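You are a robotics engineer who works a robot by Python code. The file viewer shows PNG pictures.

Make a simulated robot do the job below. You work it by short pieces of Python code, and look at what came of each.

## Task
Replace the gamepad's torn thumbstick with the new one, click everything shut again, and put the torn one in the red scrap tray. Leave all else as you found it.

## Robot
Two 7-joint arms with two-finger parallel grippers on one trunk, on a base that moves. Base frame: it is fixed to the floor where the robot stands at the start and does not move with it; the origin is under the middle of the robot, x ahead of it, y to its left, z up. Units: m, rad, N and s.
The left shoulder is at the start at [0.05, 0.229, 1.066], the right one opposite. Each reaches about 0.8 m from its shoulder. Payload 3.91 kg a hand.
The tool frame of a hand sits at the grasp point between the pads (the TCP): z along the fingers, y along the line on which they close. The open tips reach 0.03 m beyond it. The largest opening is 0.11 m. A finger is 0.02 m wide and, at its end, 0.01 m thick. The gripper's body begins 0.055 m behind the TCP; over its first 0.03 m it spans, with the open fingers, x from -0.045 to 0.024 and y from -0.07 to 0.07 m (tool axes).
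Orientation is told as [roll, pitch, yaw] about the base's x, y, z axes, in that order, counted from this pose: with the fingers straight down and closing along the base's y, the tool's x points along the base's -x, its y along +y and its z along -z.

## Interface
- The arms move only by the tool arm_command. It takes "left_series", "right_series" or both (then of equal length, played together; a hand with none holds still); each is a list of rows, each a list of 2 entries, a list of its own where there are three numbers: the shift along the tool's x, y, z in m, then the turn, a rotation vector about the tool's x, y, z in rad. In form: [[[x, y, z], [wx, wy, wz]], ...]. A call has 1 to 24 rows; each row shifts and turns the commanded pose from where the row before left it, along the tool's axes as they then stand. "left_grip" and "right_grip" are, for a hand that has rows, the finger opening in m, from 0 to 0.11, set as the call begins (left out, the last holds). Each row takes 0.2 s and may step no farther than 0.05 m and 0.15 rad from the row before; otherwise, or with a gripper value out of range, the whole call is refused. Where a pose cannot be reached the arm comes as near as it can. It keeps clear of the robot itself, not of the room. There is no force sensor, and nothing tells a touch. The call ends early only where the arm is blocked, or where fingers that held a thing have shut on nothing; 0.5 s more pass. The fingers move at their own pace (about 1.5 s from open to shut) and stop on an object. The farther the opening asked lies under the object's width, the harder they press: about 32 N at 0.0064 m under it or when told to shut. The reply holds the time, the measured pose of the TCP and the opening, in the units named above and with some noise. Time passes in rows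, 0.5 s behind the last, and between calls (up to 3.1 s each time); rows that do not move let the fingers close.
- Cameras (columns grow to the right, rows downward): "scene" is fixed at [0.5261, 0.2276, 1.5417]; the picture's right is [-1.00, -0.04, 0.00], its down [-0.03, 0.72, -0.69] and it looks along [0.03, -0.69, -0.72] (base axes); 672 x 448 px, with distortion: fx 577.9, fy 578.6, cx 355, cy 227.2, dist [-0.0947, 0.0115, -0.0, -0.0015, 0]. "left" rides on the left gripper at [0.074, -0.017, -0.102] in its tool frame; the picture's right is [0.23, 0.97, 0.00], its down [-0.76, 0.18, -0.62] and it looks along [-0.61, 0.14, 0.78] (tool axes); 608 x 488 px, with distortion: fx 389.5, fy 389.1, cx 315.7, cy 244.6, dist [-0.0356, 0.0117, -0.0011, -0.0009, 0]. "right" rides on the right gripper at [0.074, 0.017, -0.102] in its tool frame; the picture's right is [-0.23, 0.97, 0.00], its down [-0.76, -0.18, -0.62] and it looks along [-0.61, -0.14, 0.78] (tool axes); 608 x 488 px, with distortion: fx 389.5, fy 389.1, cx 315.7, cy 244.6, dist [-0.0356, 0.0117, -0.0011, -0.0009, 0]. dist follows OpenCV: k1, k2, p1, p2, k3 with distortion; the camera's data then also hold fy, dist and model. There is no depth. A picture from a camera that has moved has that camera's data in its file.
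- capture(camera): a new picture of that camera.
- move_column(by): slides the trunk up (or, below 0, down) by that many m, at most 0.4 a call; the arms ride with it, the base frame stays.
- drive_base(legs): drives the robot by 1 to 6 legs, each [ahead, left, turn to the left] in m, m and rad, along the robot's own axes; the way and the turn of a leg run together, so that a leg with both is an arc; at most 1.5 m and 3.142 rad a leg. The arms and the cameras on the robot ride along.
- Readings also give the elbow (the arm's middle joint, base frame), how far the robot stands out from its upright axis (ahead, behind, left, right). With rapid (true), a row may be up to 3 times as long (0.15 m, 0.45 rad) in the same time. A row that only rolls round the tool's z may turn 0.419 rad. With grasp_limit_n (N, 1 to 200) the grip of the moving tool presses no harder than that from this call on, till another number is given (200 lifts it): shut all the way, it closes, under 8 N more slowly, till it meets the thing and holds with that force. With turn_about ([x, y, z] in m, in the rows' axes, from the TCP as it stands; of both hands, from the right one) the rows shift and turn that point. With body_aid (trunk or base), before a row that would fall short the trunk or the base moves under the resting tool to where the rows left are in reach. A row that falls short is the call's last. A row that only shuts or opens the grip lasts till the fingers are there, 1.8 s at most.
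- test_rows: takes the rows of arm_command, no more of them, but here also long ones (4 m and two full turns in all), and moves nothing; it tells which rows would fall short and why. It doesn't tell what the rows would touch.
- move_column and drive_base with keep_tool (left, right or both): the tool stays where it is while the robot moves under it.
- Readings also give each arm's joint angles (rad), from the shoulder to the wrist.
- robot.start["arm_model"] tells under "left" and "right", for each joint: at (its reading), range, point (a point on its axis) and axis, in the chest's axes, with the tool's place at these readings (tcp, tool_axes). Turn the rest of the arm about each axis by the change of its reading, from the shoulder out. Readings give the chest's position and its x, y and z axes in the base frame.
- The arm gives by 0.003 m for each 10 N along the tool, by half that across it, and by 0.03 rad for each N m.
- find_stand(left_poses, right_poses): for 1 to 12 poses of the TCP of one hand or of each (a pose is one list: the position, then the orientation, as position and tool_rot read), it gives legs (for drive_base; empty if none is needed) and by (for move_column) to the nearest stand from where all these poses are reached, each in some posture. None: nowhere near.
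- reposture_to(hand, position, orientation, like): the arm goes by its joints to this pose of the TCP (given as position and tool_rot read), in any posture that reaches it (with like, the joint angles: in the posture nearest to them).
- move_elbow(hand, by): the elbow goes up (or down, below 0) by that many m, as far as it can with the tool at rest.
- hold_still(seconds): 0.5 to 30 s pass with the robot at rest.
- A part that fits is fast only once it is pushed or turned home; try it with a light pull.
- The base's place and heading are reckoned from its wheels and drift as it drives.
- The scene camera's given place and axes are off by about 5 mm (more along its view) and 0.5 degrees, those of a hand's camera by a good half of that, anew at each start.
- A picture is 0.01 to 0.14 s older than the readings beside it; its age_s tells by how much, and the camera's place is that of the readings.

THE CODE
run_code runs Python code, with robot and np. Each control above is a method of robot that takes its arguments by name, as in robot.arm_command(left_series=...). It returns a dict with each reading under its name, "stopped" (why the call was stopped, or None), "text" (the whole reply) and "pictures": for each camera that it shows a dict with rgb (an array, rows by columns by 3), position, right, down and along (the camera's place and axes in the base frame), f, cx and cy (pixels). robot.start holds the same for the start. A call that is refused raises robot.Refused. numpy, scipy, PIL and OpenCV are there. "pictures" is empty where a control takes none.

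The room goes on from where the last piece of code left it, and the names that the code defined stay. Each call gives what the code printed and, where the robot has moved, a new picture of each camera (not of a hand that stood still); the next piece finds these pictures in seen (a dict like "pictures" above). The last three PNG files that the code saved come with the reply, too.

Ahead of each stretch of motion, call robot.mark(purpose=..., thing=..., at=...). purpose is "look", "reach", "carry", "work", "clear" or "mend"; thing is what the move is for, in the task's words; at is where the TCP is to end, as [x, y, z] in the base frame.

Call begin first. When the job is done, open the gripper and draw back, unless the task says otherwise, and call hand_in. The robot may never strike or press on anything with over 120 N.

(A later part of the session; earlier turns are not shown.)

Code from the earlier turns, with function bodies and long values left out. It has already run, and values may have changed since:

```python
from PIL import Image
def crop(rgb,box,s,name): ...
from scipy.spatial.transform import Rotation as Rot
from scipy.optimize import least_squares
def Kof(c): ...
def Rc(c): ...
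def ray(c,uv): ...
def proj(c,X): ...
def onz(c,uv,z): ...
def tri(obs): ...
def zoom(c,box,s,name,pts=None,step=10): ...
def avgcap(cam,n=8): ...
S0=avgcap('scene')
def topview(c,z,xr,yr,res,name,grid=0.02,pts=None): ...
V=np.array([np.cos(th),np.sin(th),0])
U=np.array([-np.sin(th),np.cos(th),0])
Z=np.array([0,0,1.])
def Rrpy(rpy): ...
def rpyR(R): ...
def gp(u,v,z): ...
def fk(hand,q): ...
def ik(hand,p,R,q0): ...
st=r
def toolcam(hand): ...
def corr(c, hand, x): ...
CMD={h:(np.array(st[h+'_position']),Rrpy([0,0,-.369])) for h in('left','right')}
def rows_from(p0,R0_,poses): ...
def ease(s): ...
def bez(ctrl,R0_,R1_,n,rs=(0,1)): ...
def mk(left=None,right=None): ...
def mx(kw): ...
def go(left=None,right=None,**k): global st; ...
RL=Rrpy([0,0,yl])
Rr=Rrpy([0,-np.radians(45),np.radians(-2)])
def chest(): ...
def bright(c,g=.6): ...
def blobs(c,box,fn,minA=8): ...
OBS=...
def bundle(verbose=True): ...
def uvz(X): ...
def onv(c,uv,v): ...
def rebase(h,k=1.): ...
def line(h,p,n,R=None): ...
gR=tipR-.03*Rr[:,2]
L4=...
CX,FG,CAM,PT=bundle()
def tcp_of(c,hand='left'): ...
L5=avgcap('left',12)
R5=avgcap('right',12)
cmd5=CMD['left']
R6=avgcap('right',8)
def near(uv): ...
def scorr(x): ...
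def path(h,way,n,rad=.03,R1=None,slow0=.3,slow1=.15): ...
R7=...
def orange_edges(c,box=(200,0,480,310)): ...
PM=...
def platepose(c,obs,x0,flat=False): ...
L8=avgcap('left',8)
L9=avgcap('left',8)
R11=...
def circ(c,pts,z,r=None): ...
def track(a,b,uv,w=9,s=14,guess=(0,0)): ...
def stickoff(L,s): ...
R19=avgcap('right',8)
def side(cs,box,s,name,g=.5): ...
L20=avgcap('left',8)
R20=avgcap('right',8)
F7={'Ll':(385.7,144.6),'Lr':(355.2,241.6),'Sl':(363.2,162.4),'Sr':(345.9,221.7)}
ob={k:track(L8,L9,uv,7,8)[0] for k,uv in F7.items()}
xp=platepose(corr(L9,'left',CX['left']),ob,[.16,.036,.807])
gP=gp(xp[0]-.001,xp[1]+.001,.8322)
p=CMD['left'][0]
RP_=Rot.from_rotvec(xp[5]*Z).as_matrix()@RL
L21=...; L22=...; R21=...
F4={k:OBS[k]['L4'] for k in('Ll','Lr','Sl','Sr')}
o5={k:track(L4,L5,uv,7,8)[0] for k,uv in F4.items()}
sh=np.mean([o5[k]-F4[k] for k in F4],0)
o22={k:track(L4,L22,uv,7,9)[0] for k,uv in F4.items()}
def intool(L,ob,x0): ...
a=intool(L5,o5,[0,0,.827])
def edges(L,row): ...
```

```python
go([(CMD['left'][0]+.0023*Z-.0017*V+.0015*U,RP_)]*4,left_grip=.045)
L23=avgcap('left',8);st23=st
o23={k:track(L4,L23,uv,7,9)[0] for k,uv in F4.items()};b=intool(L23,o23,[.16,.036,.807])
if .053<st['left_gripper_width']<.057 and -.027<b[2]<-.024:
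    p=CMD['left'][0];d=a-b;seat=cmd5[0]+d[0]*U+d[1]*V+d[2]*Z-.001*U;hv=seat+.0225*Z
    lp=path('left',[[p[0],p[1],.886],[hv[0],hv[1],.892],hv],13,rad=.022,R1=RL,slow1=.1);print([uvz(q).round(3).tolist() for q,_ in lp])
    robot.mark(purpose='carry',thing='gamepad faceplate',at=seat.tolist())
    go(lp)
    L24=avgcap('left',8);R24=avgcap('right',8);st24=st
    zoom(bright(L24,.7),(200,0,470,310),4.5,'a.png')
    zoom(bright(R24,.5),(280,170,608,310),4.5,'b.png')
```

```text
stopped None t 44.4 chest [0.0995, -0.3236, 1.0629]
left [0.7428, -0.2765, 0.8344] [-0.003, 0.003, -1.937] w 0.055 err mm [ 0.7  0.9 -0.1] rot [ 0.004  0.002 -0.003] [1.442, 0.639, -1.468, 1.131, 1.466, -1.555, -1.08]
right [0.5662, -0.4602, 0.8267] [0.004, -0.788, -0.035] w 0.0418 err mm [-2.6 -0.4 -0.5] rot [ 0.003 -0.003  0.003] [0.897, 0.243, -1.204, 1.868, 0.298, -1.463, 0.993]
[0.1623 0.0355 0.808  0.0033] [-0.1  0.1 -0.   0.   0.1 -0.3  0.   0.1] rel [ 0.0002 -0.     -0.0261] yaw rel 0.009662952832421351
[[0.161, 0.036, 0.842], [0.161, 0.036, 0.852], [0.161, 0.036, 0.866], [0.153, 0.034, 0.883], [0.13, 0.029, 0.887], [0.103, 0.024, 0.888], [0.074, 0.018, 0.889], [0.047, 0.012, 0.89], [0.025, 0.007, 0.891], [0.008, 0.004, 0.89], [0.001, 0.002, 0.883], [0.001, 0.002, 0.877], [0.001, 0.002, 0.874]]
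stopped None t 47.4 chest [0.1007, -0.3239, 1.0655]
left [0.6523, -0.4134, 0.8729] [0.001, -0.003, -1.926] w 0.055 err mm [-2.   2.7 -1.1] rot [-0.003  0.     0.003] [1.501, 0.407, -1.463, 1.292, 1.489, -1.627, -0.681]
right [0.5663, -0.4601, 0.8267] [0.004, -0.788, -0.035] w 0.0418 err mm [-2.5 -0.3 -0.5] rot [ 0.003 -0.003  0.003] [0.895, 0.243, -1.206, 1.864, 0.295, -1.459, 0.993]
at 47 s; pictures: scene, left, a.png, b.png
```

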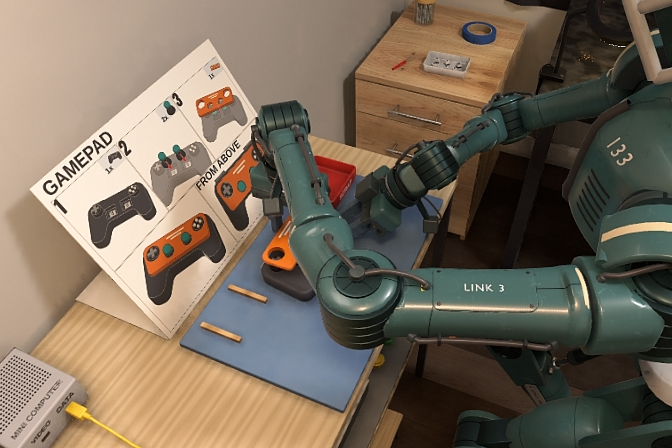

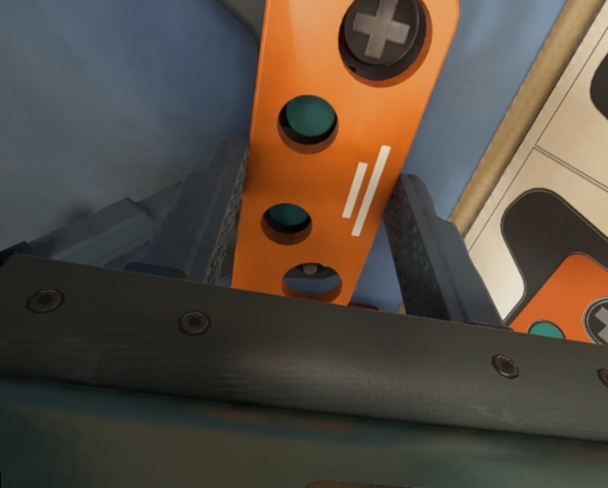

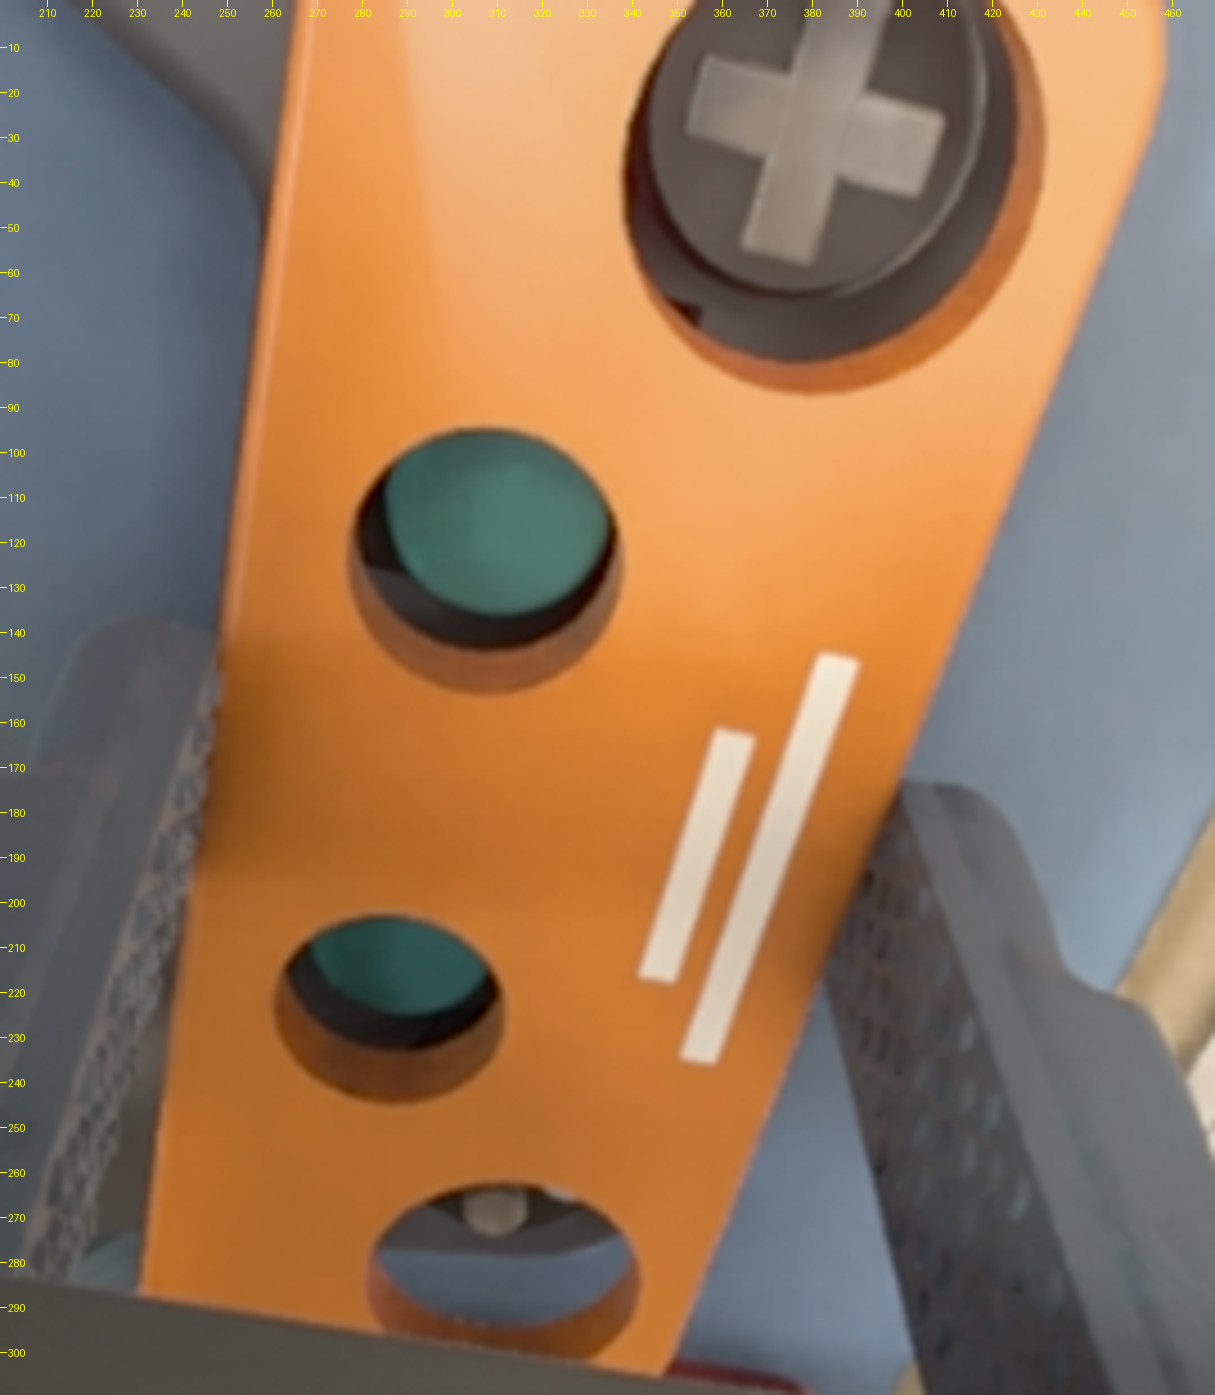

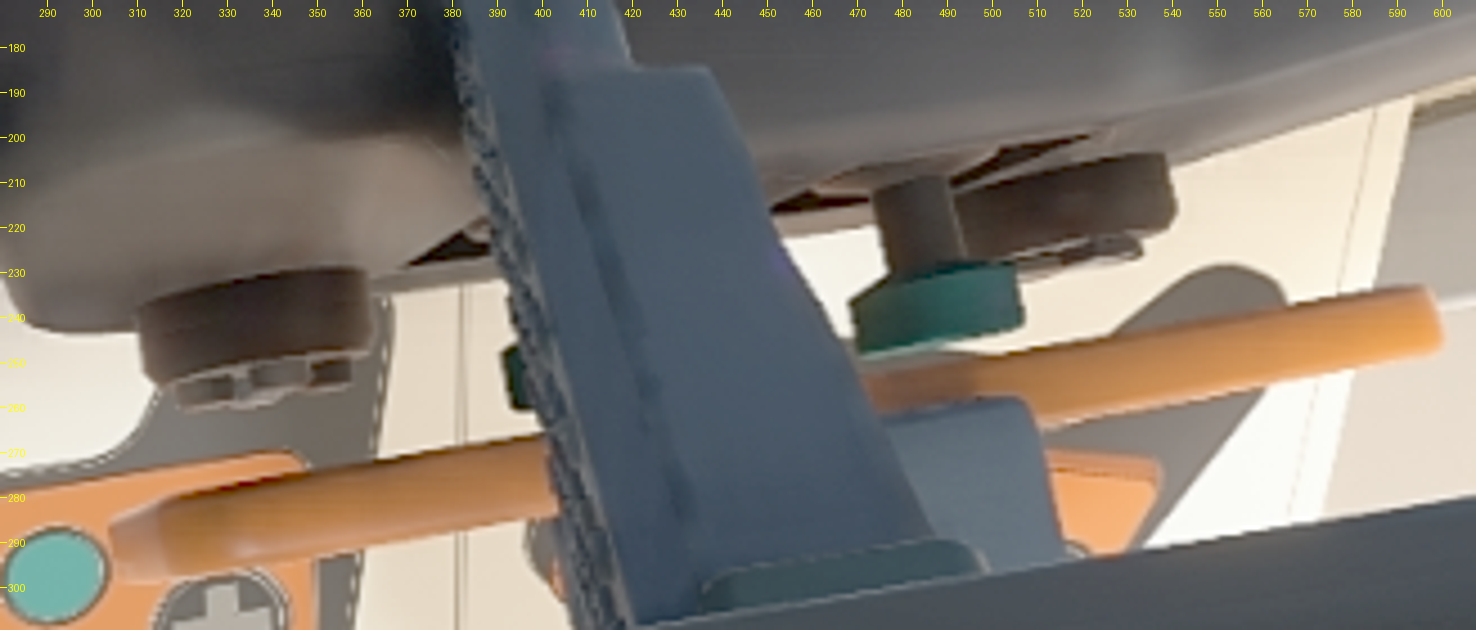

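```python
def crossc(L,box,thr):
    a=L['rgb'][box[1]:box[3],box[0]:box[2]].astype(np.float32)
    return a
r5=corr(R5,'right',CX['right'])
def plate_side(R,cols=(350,380,530,560)):
    out=[]
    for u in cols:
        a=R['rgb'][180:300,u].astype(float);m=(a[:,0]-a[:,2])/(a.sum(1)+12);ok=m>.3
        runs=[i for i in range(len(ok)-9) if ok[i:i+9].all()];i=runs[0]
        v=180+i-(m[i]-.3)/(m[i]-m[i-1]);out.append(onv(r5,(u,v),-.0265)[2])
    return np.array(out)
h5=plate_side(R5);h24=plate_side(R24);print(h5,h24-h5,plate_side(R6)-h5)
c5=corr(L5,'left',CX['left']);c24=corr(L24,'left',CX['left'])
dz=np.median(h24-h5)
CR24=[(375.5,17.5),(390.7,20.5),(385.3,38.2),(369.8,34.2)]
zoom(bright(L5,.7),(335,0,445,100),9,'a.png')
print('cross',np.mean([uvz(onz(c24,uv,.8295)) for uv in CR24],0))
print('new cap',circ(c24,[(285.3,110),(289,124),(298,133),(310,136),(324,132),(333,121)],.8358),'good cap',circ(c24,[(268.5,210),(277,221),(290,224.7),(303,220.7),(307.5,216)],.8358,.009))
print('br',uvz(onz(c24,(309.4,268.6),.8303)),uvz(PT['br']))
zt24=st['left_position'][2]-.0258
print('holes',zt24,circ(c24,[(307,94.3),(276.7,124),(338.5,126),(308,153.8),(285,103),(331,145)],zt24),circ(c24,[(286,202.5),(260.4,223),(311.7,225),(287,244.8)],zt24),circ(c24,[(337.7,40),(432.2,33),(380,87.3),(347,67),(420,68),(424,3)],zt24),circ(c24,[(280.5,285),(342,286),(311,262),(290,269),(332,268)],zt24))
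```

```text
[0.8194 0.8194 0.8193 0.8192] [0.0223 0.0222 0.0215 0.0215] [0.0094 0.0108 0.0096 0.011 ]
cross [0.0539 0.0082 0.8295]
new cap [ 0.0226 -0.0089  0.009 ] good cap [-0.0196 -0.0088  0.009 ]
br [-0.0571  0.0083  0.8303] [-0.0568  0.0089  0.8303]
holes 0.8471 [ 0.0221 -0.0095  0.0106] [-0.0205 -0.0093  0.0105] [0.0534 0.0075 0.014 ] [-0.0521  0.0083  0.0142]
at 47 s; pictures: a.png
```

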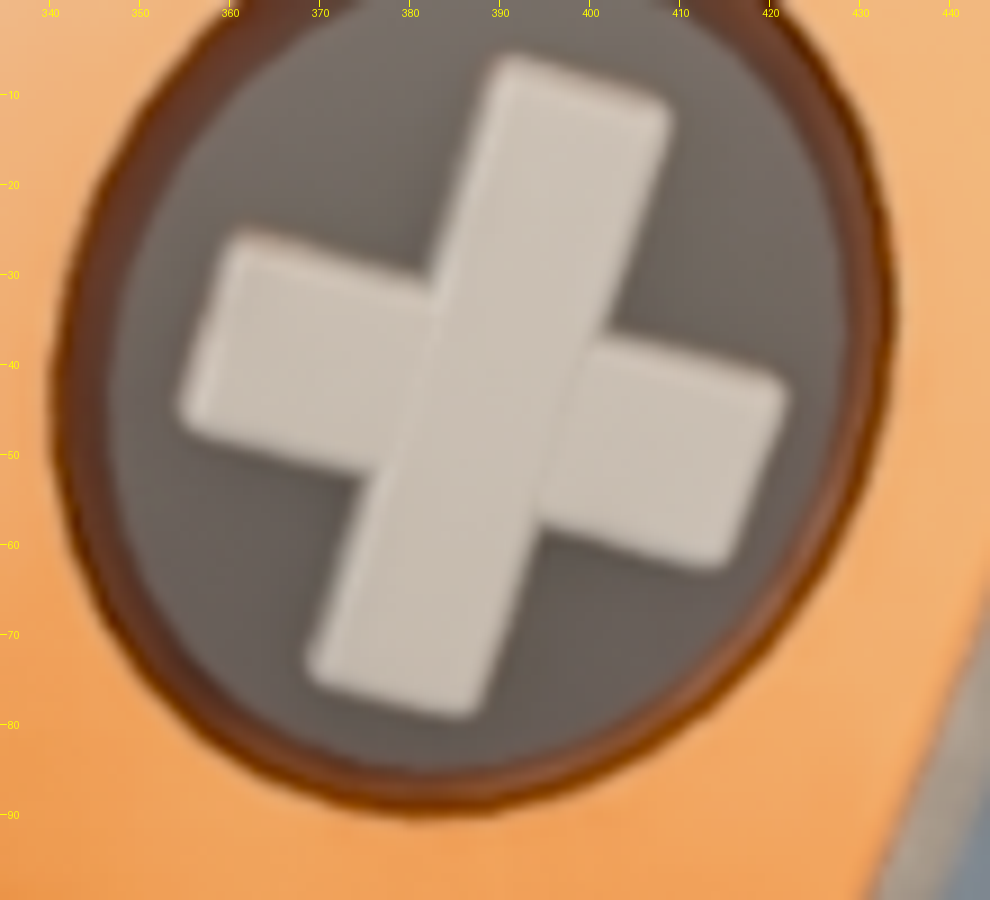

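```python
p=CMD['left'][0]+.0002*U+.0005*V;RF=Rot.from_rotvec(-.005*Z).as_matrix()@RL;seatc=p-.0219*Z
robot.mark(purpose='work',thing='gamepad faceplate',at=seatc.tolist())
go([(p-d*Z,RF) for d in(.003,.006,.009,.012,.015,.018,.021,.024,.027,.029)])
L25=avgcap('left',8);R25=avgcap('right',8);st25=st
print(plate_side(R25)-h5)
def stack(cs,box,s,name,g=.5):
    ims=[]
    for c in cs: zoom(bright(c,g),box,s,'t.jpg');ims.append(np.array(Image.open('t.jpg')))
    Image.fromarray(np.vstack(ims)).save(name)
stack([R5,R25],(280,180,600,275),4.5,'b.png');side([L5,L25],(220,0,460,310),3,'a.png',.7)
```

```text
stopped None t 49.6 chest [0.0994, -0.3226, 1.0664]
left [0.6537, -0.4142, 0.8522] [-0.002, 0.001, -1.936] w 0.055 err mm [-1.2  1.9  7.2] rot [ 0.002  0.002 -0.002] [1.463, 0.398, -1.473, 1.274, 1.461, -1.597, -0.698]
right [0.5664, -0.4602, 0.8266] [0.004, -0.788, -0.035] w 0.0418 err mm [-2.4 -0.4 -0.6] rot [ 0.003 -0.003  0.003] [0.894, 0.243, -1.206, 1.861, 0.295, -1.456, 0.993]
[ 0.      0.     -0.0002 -0.0002]
at 50 s; pictures: scene, left, b.png, a.png
```

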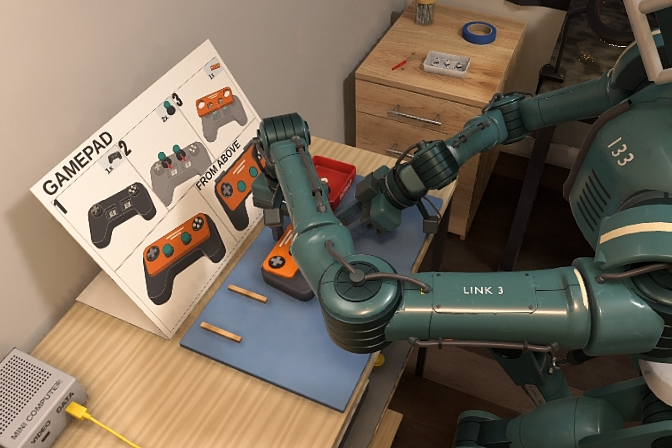

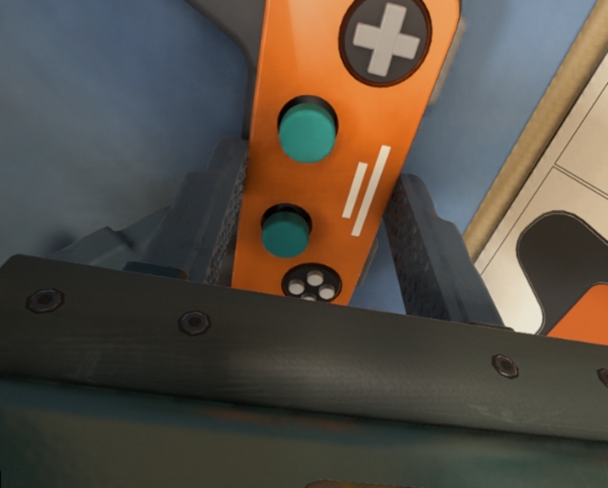

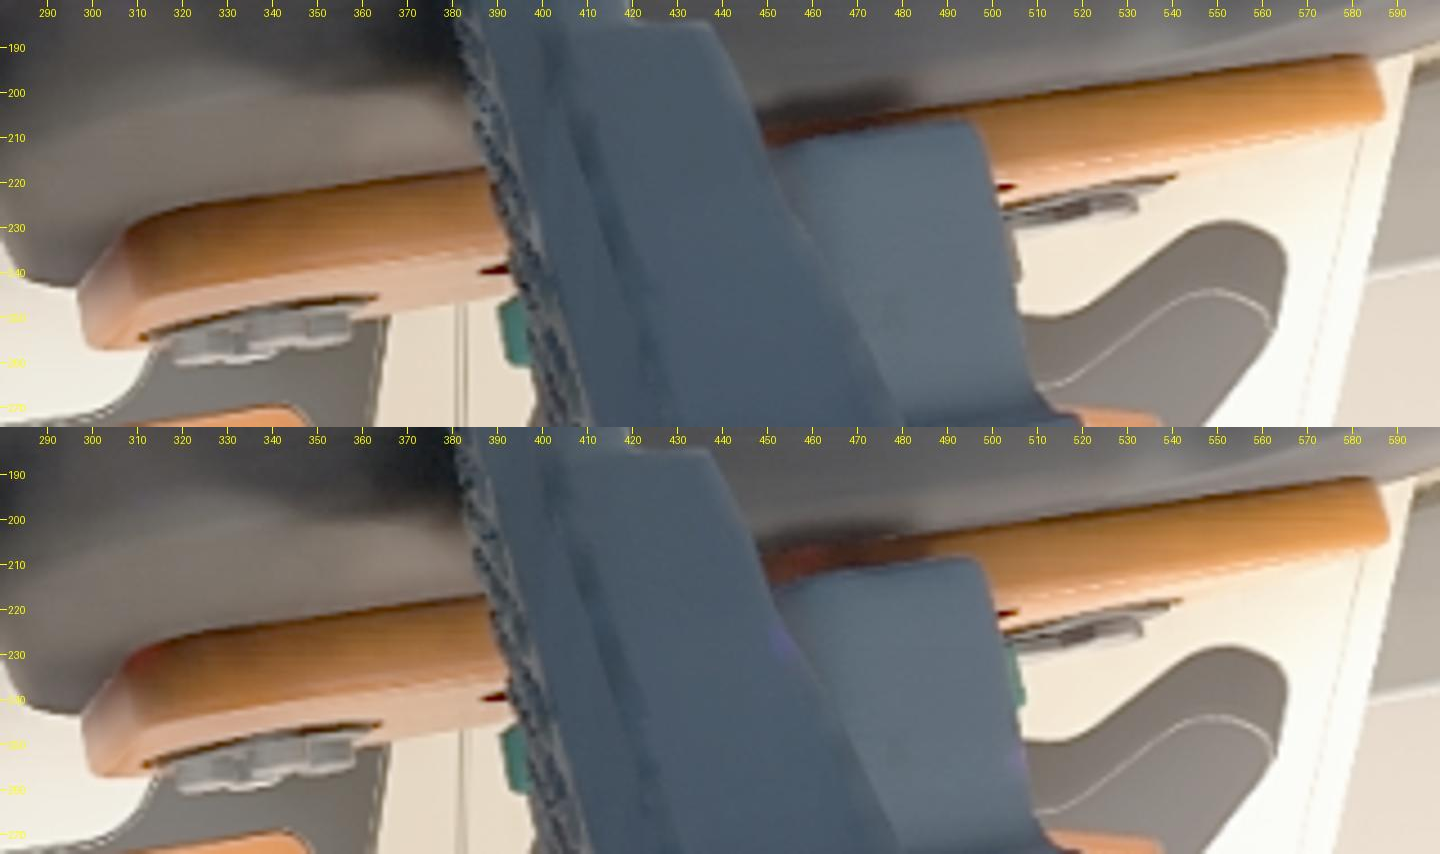

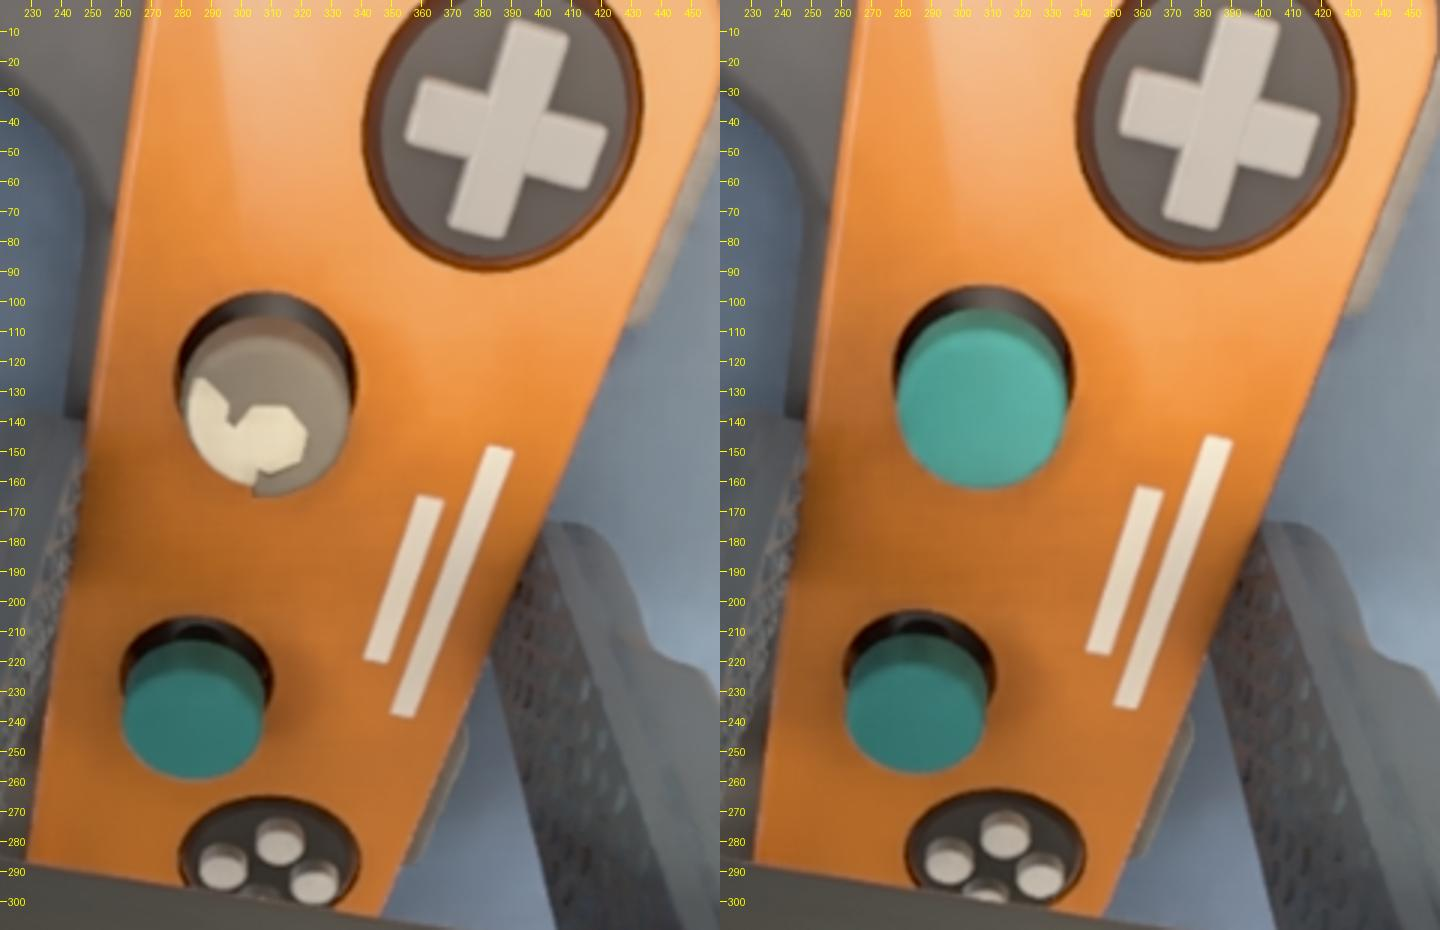

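```python
go([(seatc+d*Z,RF) for d in(-.003,0,.0016)])
L26=avgcap('left',8);R26=avgcap('right',8);st26=st
print(plate_side(R26)-h5)
for uv in [(496,209),(585,192),(533,224),(312,230),(335,257)]: print(uv,track(R25,R26,uv,5,6))
for uv in [(384,38),(386,145),(312,283),(250,50)]: print(uv,track(L25,L26,uv,16,6))
stack([R25,R26],(280,130,600,275),4,'b.png')
```

```text
stopped None t 50.5 chest [0.1, -0.3246, 1.0649]
left [0.654, -0.4145, 0.8522] [-0.002, 0.001, -1.938] w 0.055 err mm [-0.9  1.6 -1.5] rot [ 0.002  0.002 -0.004] [1.464, 0.4, -1.471, 1.276, 1.461, -1.6, -0.698]
right [0.5675, -0.4595, 0.8269] [0.004, -0.786, -0.036] w 0.0418 err mm [-1.3  0.3 -0.3] rot [ 0.003 -0.001  0.002] [0.895, 0.243, -1.206, 1.864, 0.293, -1.459, 0.993]
[ 0.0001  0.     -0.0002 -0.0002]
(496, 209) (array([496.   , 209.125]), 0.994)
(585, 192) (array([585., 192.]), 0.999)
(533, 224) (array([532.875, 224.   ]), 0.994)
(312, 230) (array([312.125, 229.875]), 0.99)
(335, 257) (array([334.875, 257.   ]), 0.988)
(384, 38) (array([384.,  38.]), 0.999)
(386, 145) (array([386., 145.]), 1.0)
(312, 283) (array([312., 283.]), 0.999)
(250, 50) (array([250.,  50.]), 1.0)
at 50 s; pictures: scene, b.png
```

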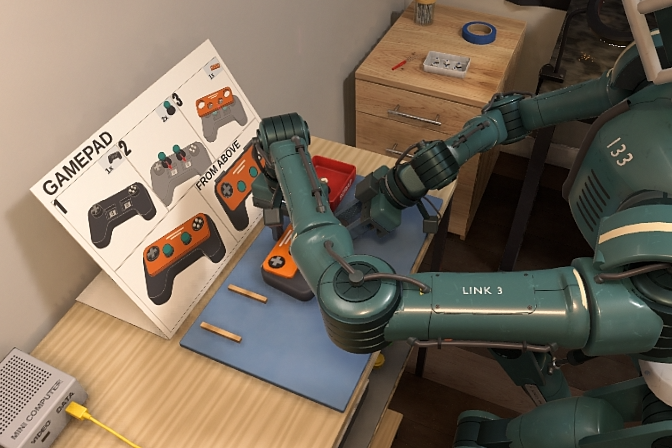

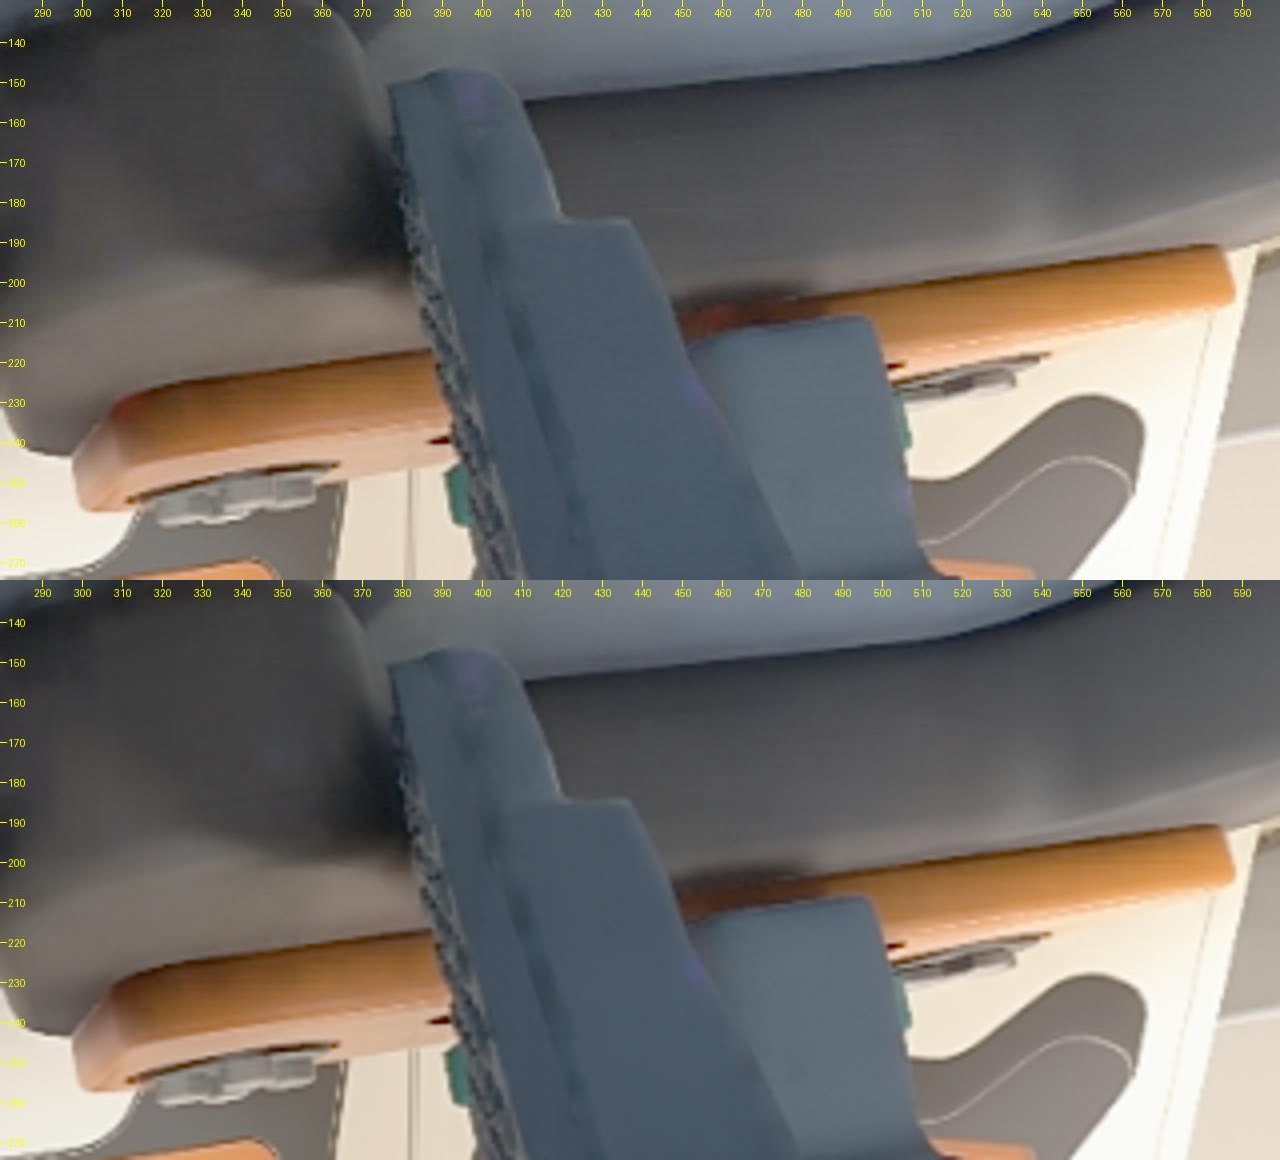

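```python
side([R20,R21],(460,195,545,260),8,'b.png')
pts=[(390,110),(288,127),(362,143),(445,60),(240,100),(500,15)]
for uv in pts: print(uv,track(L20,L21,uv,10,6))
r20=corr(R20,'right',CX['right'])
t,q=track(R20,R21,(521,217),4,12);print(t,q,uvz(onv(r20,(521,217),-.0084-.0085-.004)),uvz(onv(r20,t,-.0084-.0148-.004)))
```

```text
(390, 110) (array([390.75, 104.  ]), 0.978)
(288, 127) (array([288.875, 121.375]), 0.998)
(362, 143) (array([362.625, 137.5  ]), 0.99)
(445, 60) (array([445.125,  54.   ]), 0.981)
(240, 100) (array([240.125,  94.   ]), 0.987)
(500, 15) (array([503.,  10.]), 0.994)
[528.25  217.625] 0.932 [ 0.0351 -0.0209  0.8274] [ 0.0338 -0.0272  0.8289]
at 50 s; pictures: b.png
```

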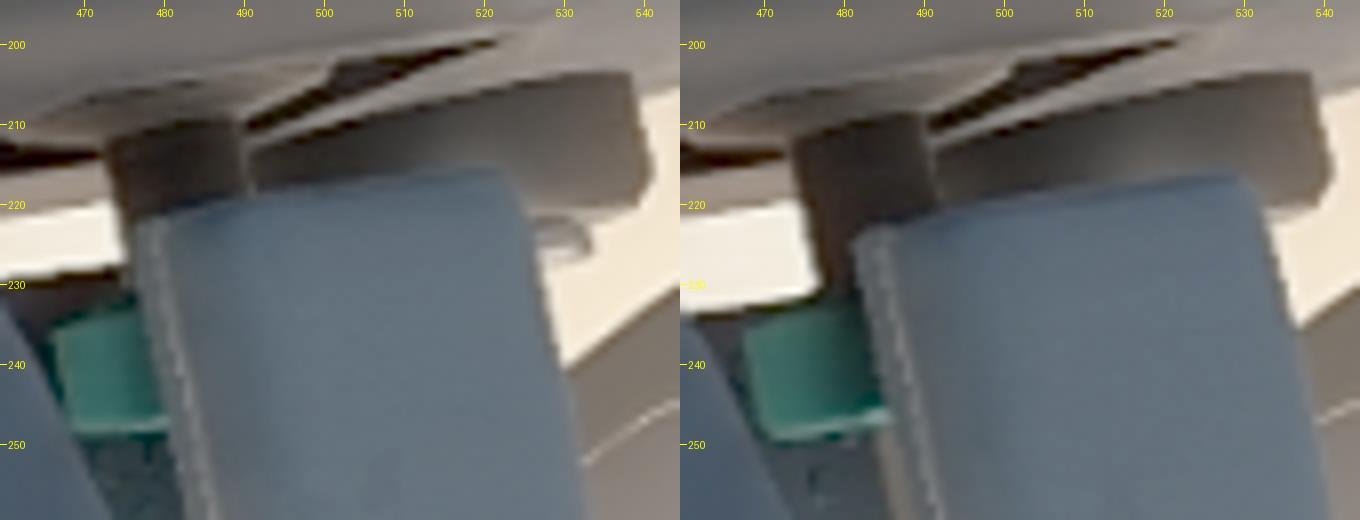

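```python
p=CMD['left'][0];endL=gp(.09,-.09,.97);endR=gR-.09*Rr[:,2]+.03*Z-.04*U
robot.mark(purpose='clear',thing='gamepad',at=endL.tolist())
go([CMD['left']],[CMD['right']],left_grip=.075,right_grip=.065)
L27=avgcap('left',8);R27=avgcap('right',8)
t,q=track(R26,R27,(496,209),4,8,(12,1));up=onv(r5,t,-.0405)[2]-onv(r5,(496,209),-.0305)[2];print(t,q,'spring',up,plate_side(R27)-h5)
if up>.0007:
    lp=path('left',[p+.06*Z,endL],8,rad=.04);rp=path('right',[gR-.05*Rr[:,2],endR],8)
    t=robot.test_rows(**mk(lp,rp))['text'];print(t)
    if 'every row' in t:
        go(lp,rp,left_grip=.09,right_grip=.08)
        S28=avgcap('scene');R28=avgcap('right');L28=avgcap('left')
        side([S0,S28],(180,140,380,370),3.6,'a.png',1.)
else: stack([R26,R27],(280,180,600,275),4,'b.png')
```

```text
stopped None t 51.2 chest [0.1, -0.3246, 1.0651]
left [0.6541, -0.4134, 0.8533] [-0.002, 0.0, -1.938] w 0.0751 err mm [-0.8  2.7 -0.4] rot [ 0.001  0.002 -0.004] [1.466, 0.398, -1.47, 1.274, 1.463, -1.602, -0.698]
right [0.5663, -0.46, 0.8275] [0.003, -0.788, -0.035] w 0.065 err mm [-2.5 -0.2  0.3] rot [ 0.002 -0.003  0.002] [0.894, 0.244, -1.206, 1.868, 0.293, -1.461, 0.995]
[508.875 207.75 ] 0.945 spring 0.001809390200138039 [ 0.0001  0.     -0.0001 -0.0001]
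every row is in reach
stopped None t 53.5 chest [0.0999, -0.3246, 1.0653]
left [0.6001, -0.2975, 0.9703] [-0.002, 0.0, -1.938] w 0.0901 err mm [0.9 2.7 0.3] rot [ 0.001  0.002 -0.004] [1.644, 0.791, -1.37, 1.763, 1.674, -1.81, -0.579]
right [0.4895, -0.494, 0.9222] [0.004, -0.786, -0.036] w 0.08 err mm [-1.7  1.   1.3] rot [ 0.003 -0.001  0.002] [0.965, 0.365, -1.047, 2.255, 0.48, -1.782, 1.012]
at 53 s; pictures: scene, right, left, a.png
```

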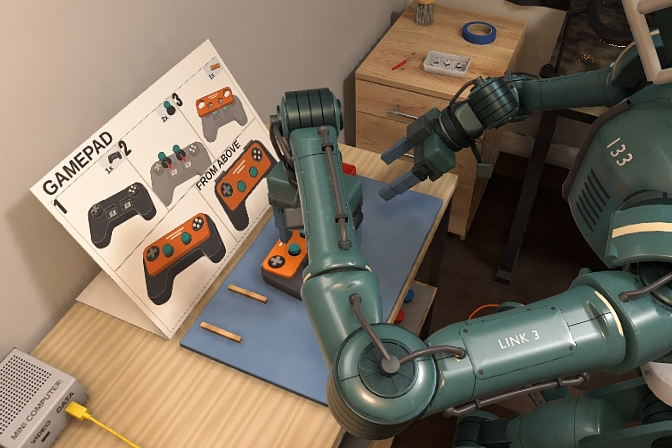

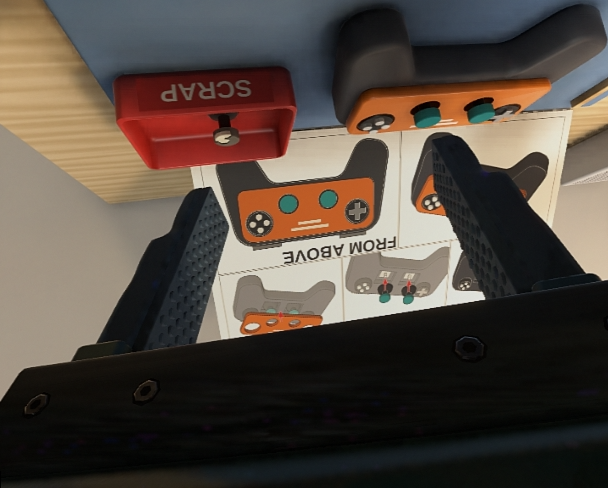

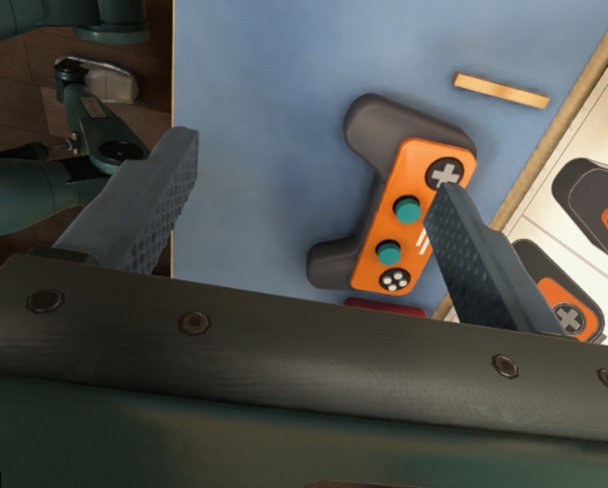

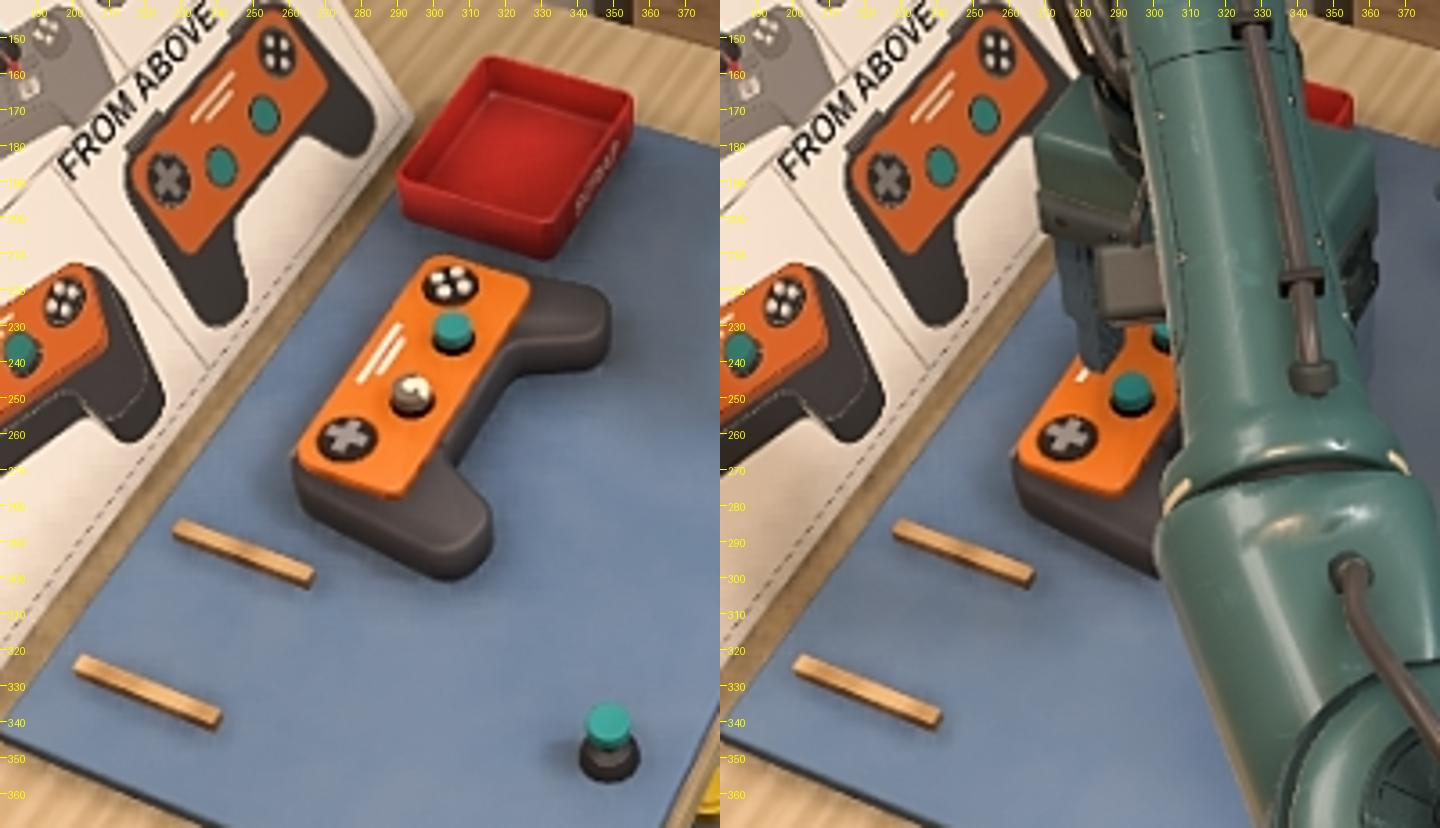

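Request:
hand_in()

```text
Handed in.
```

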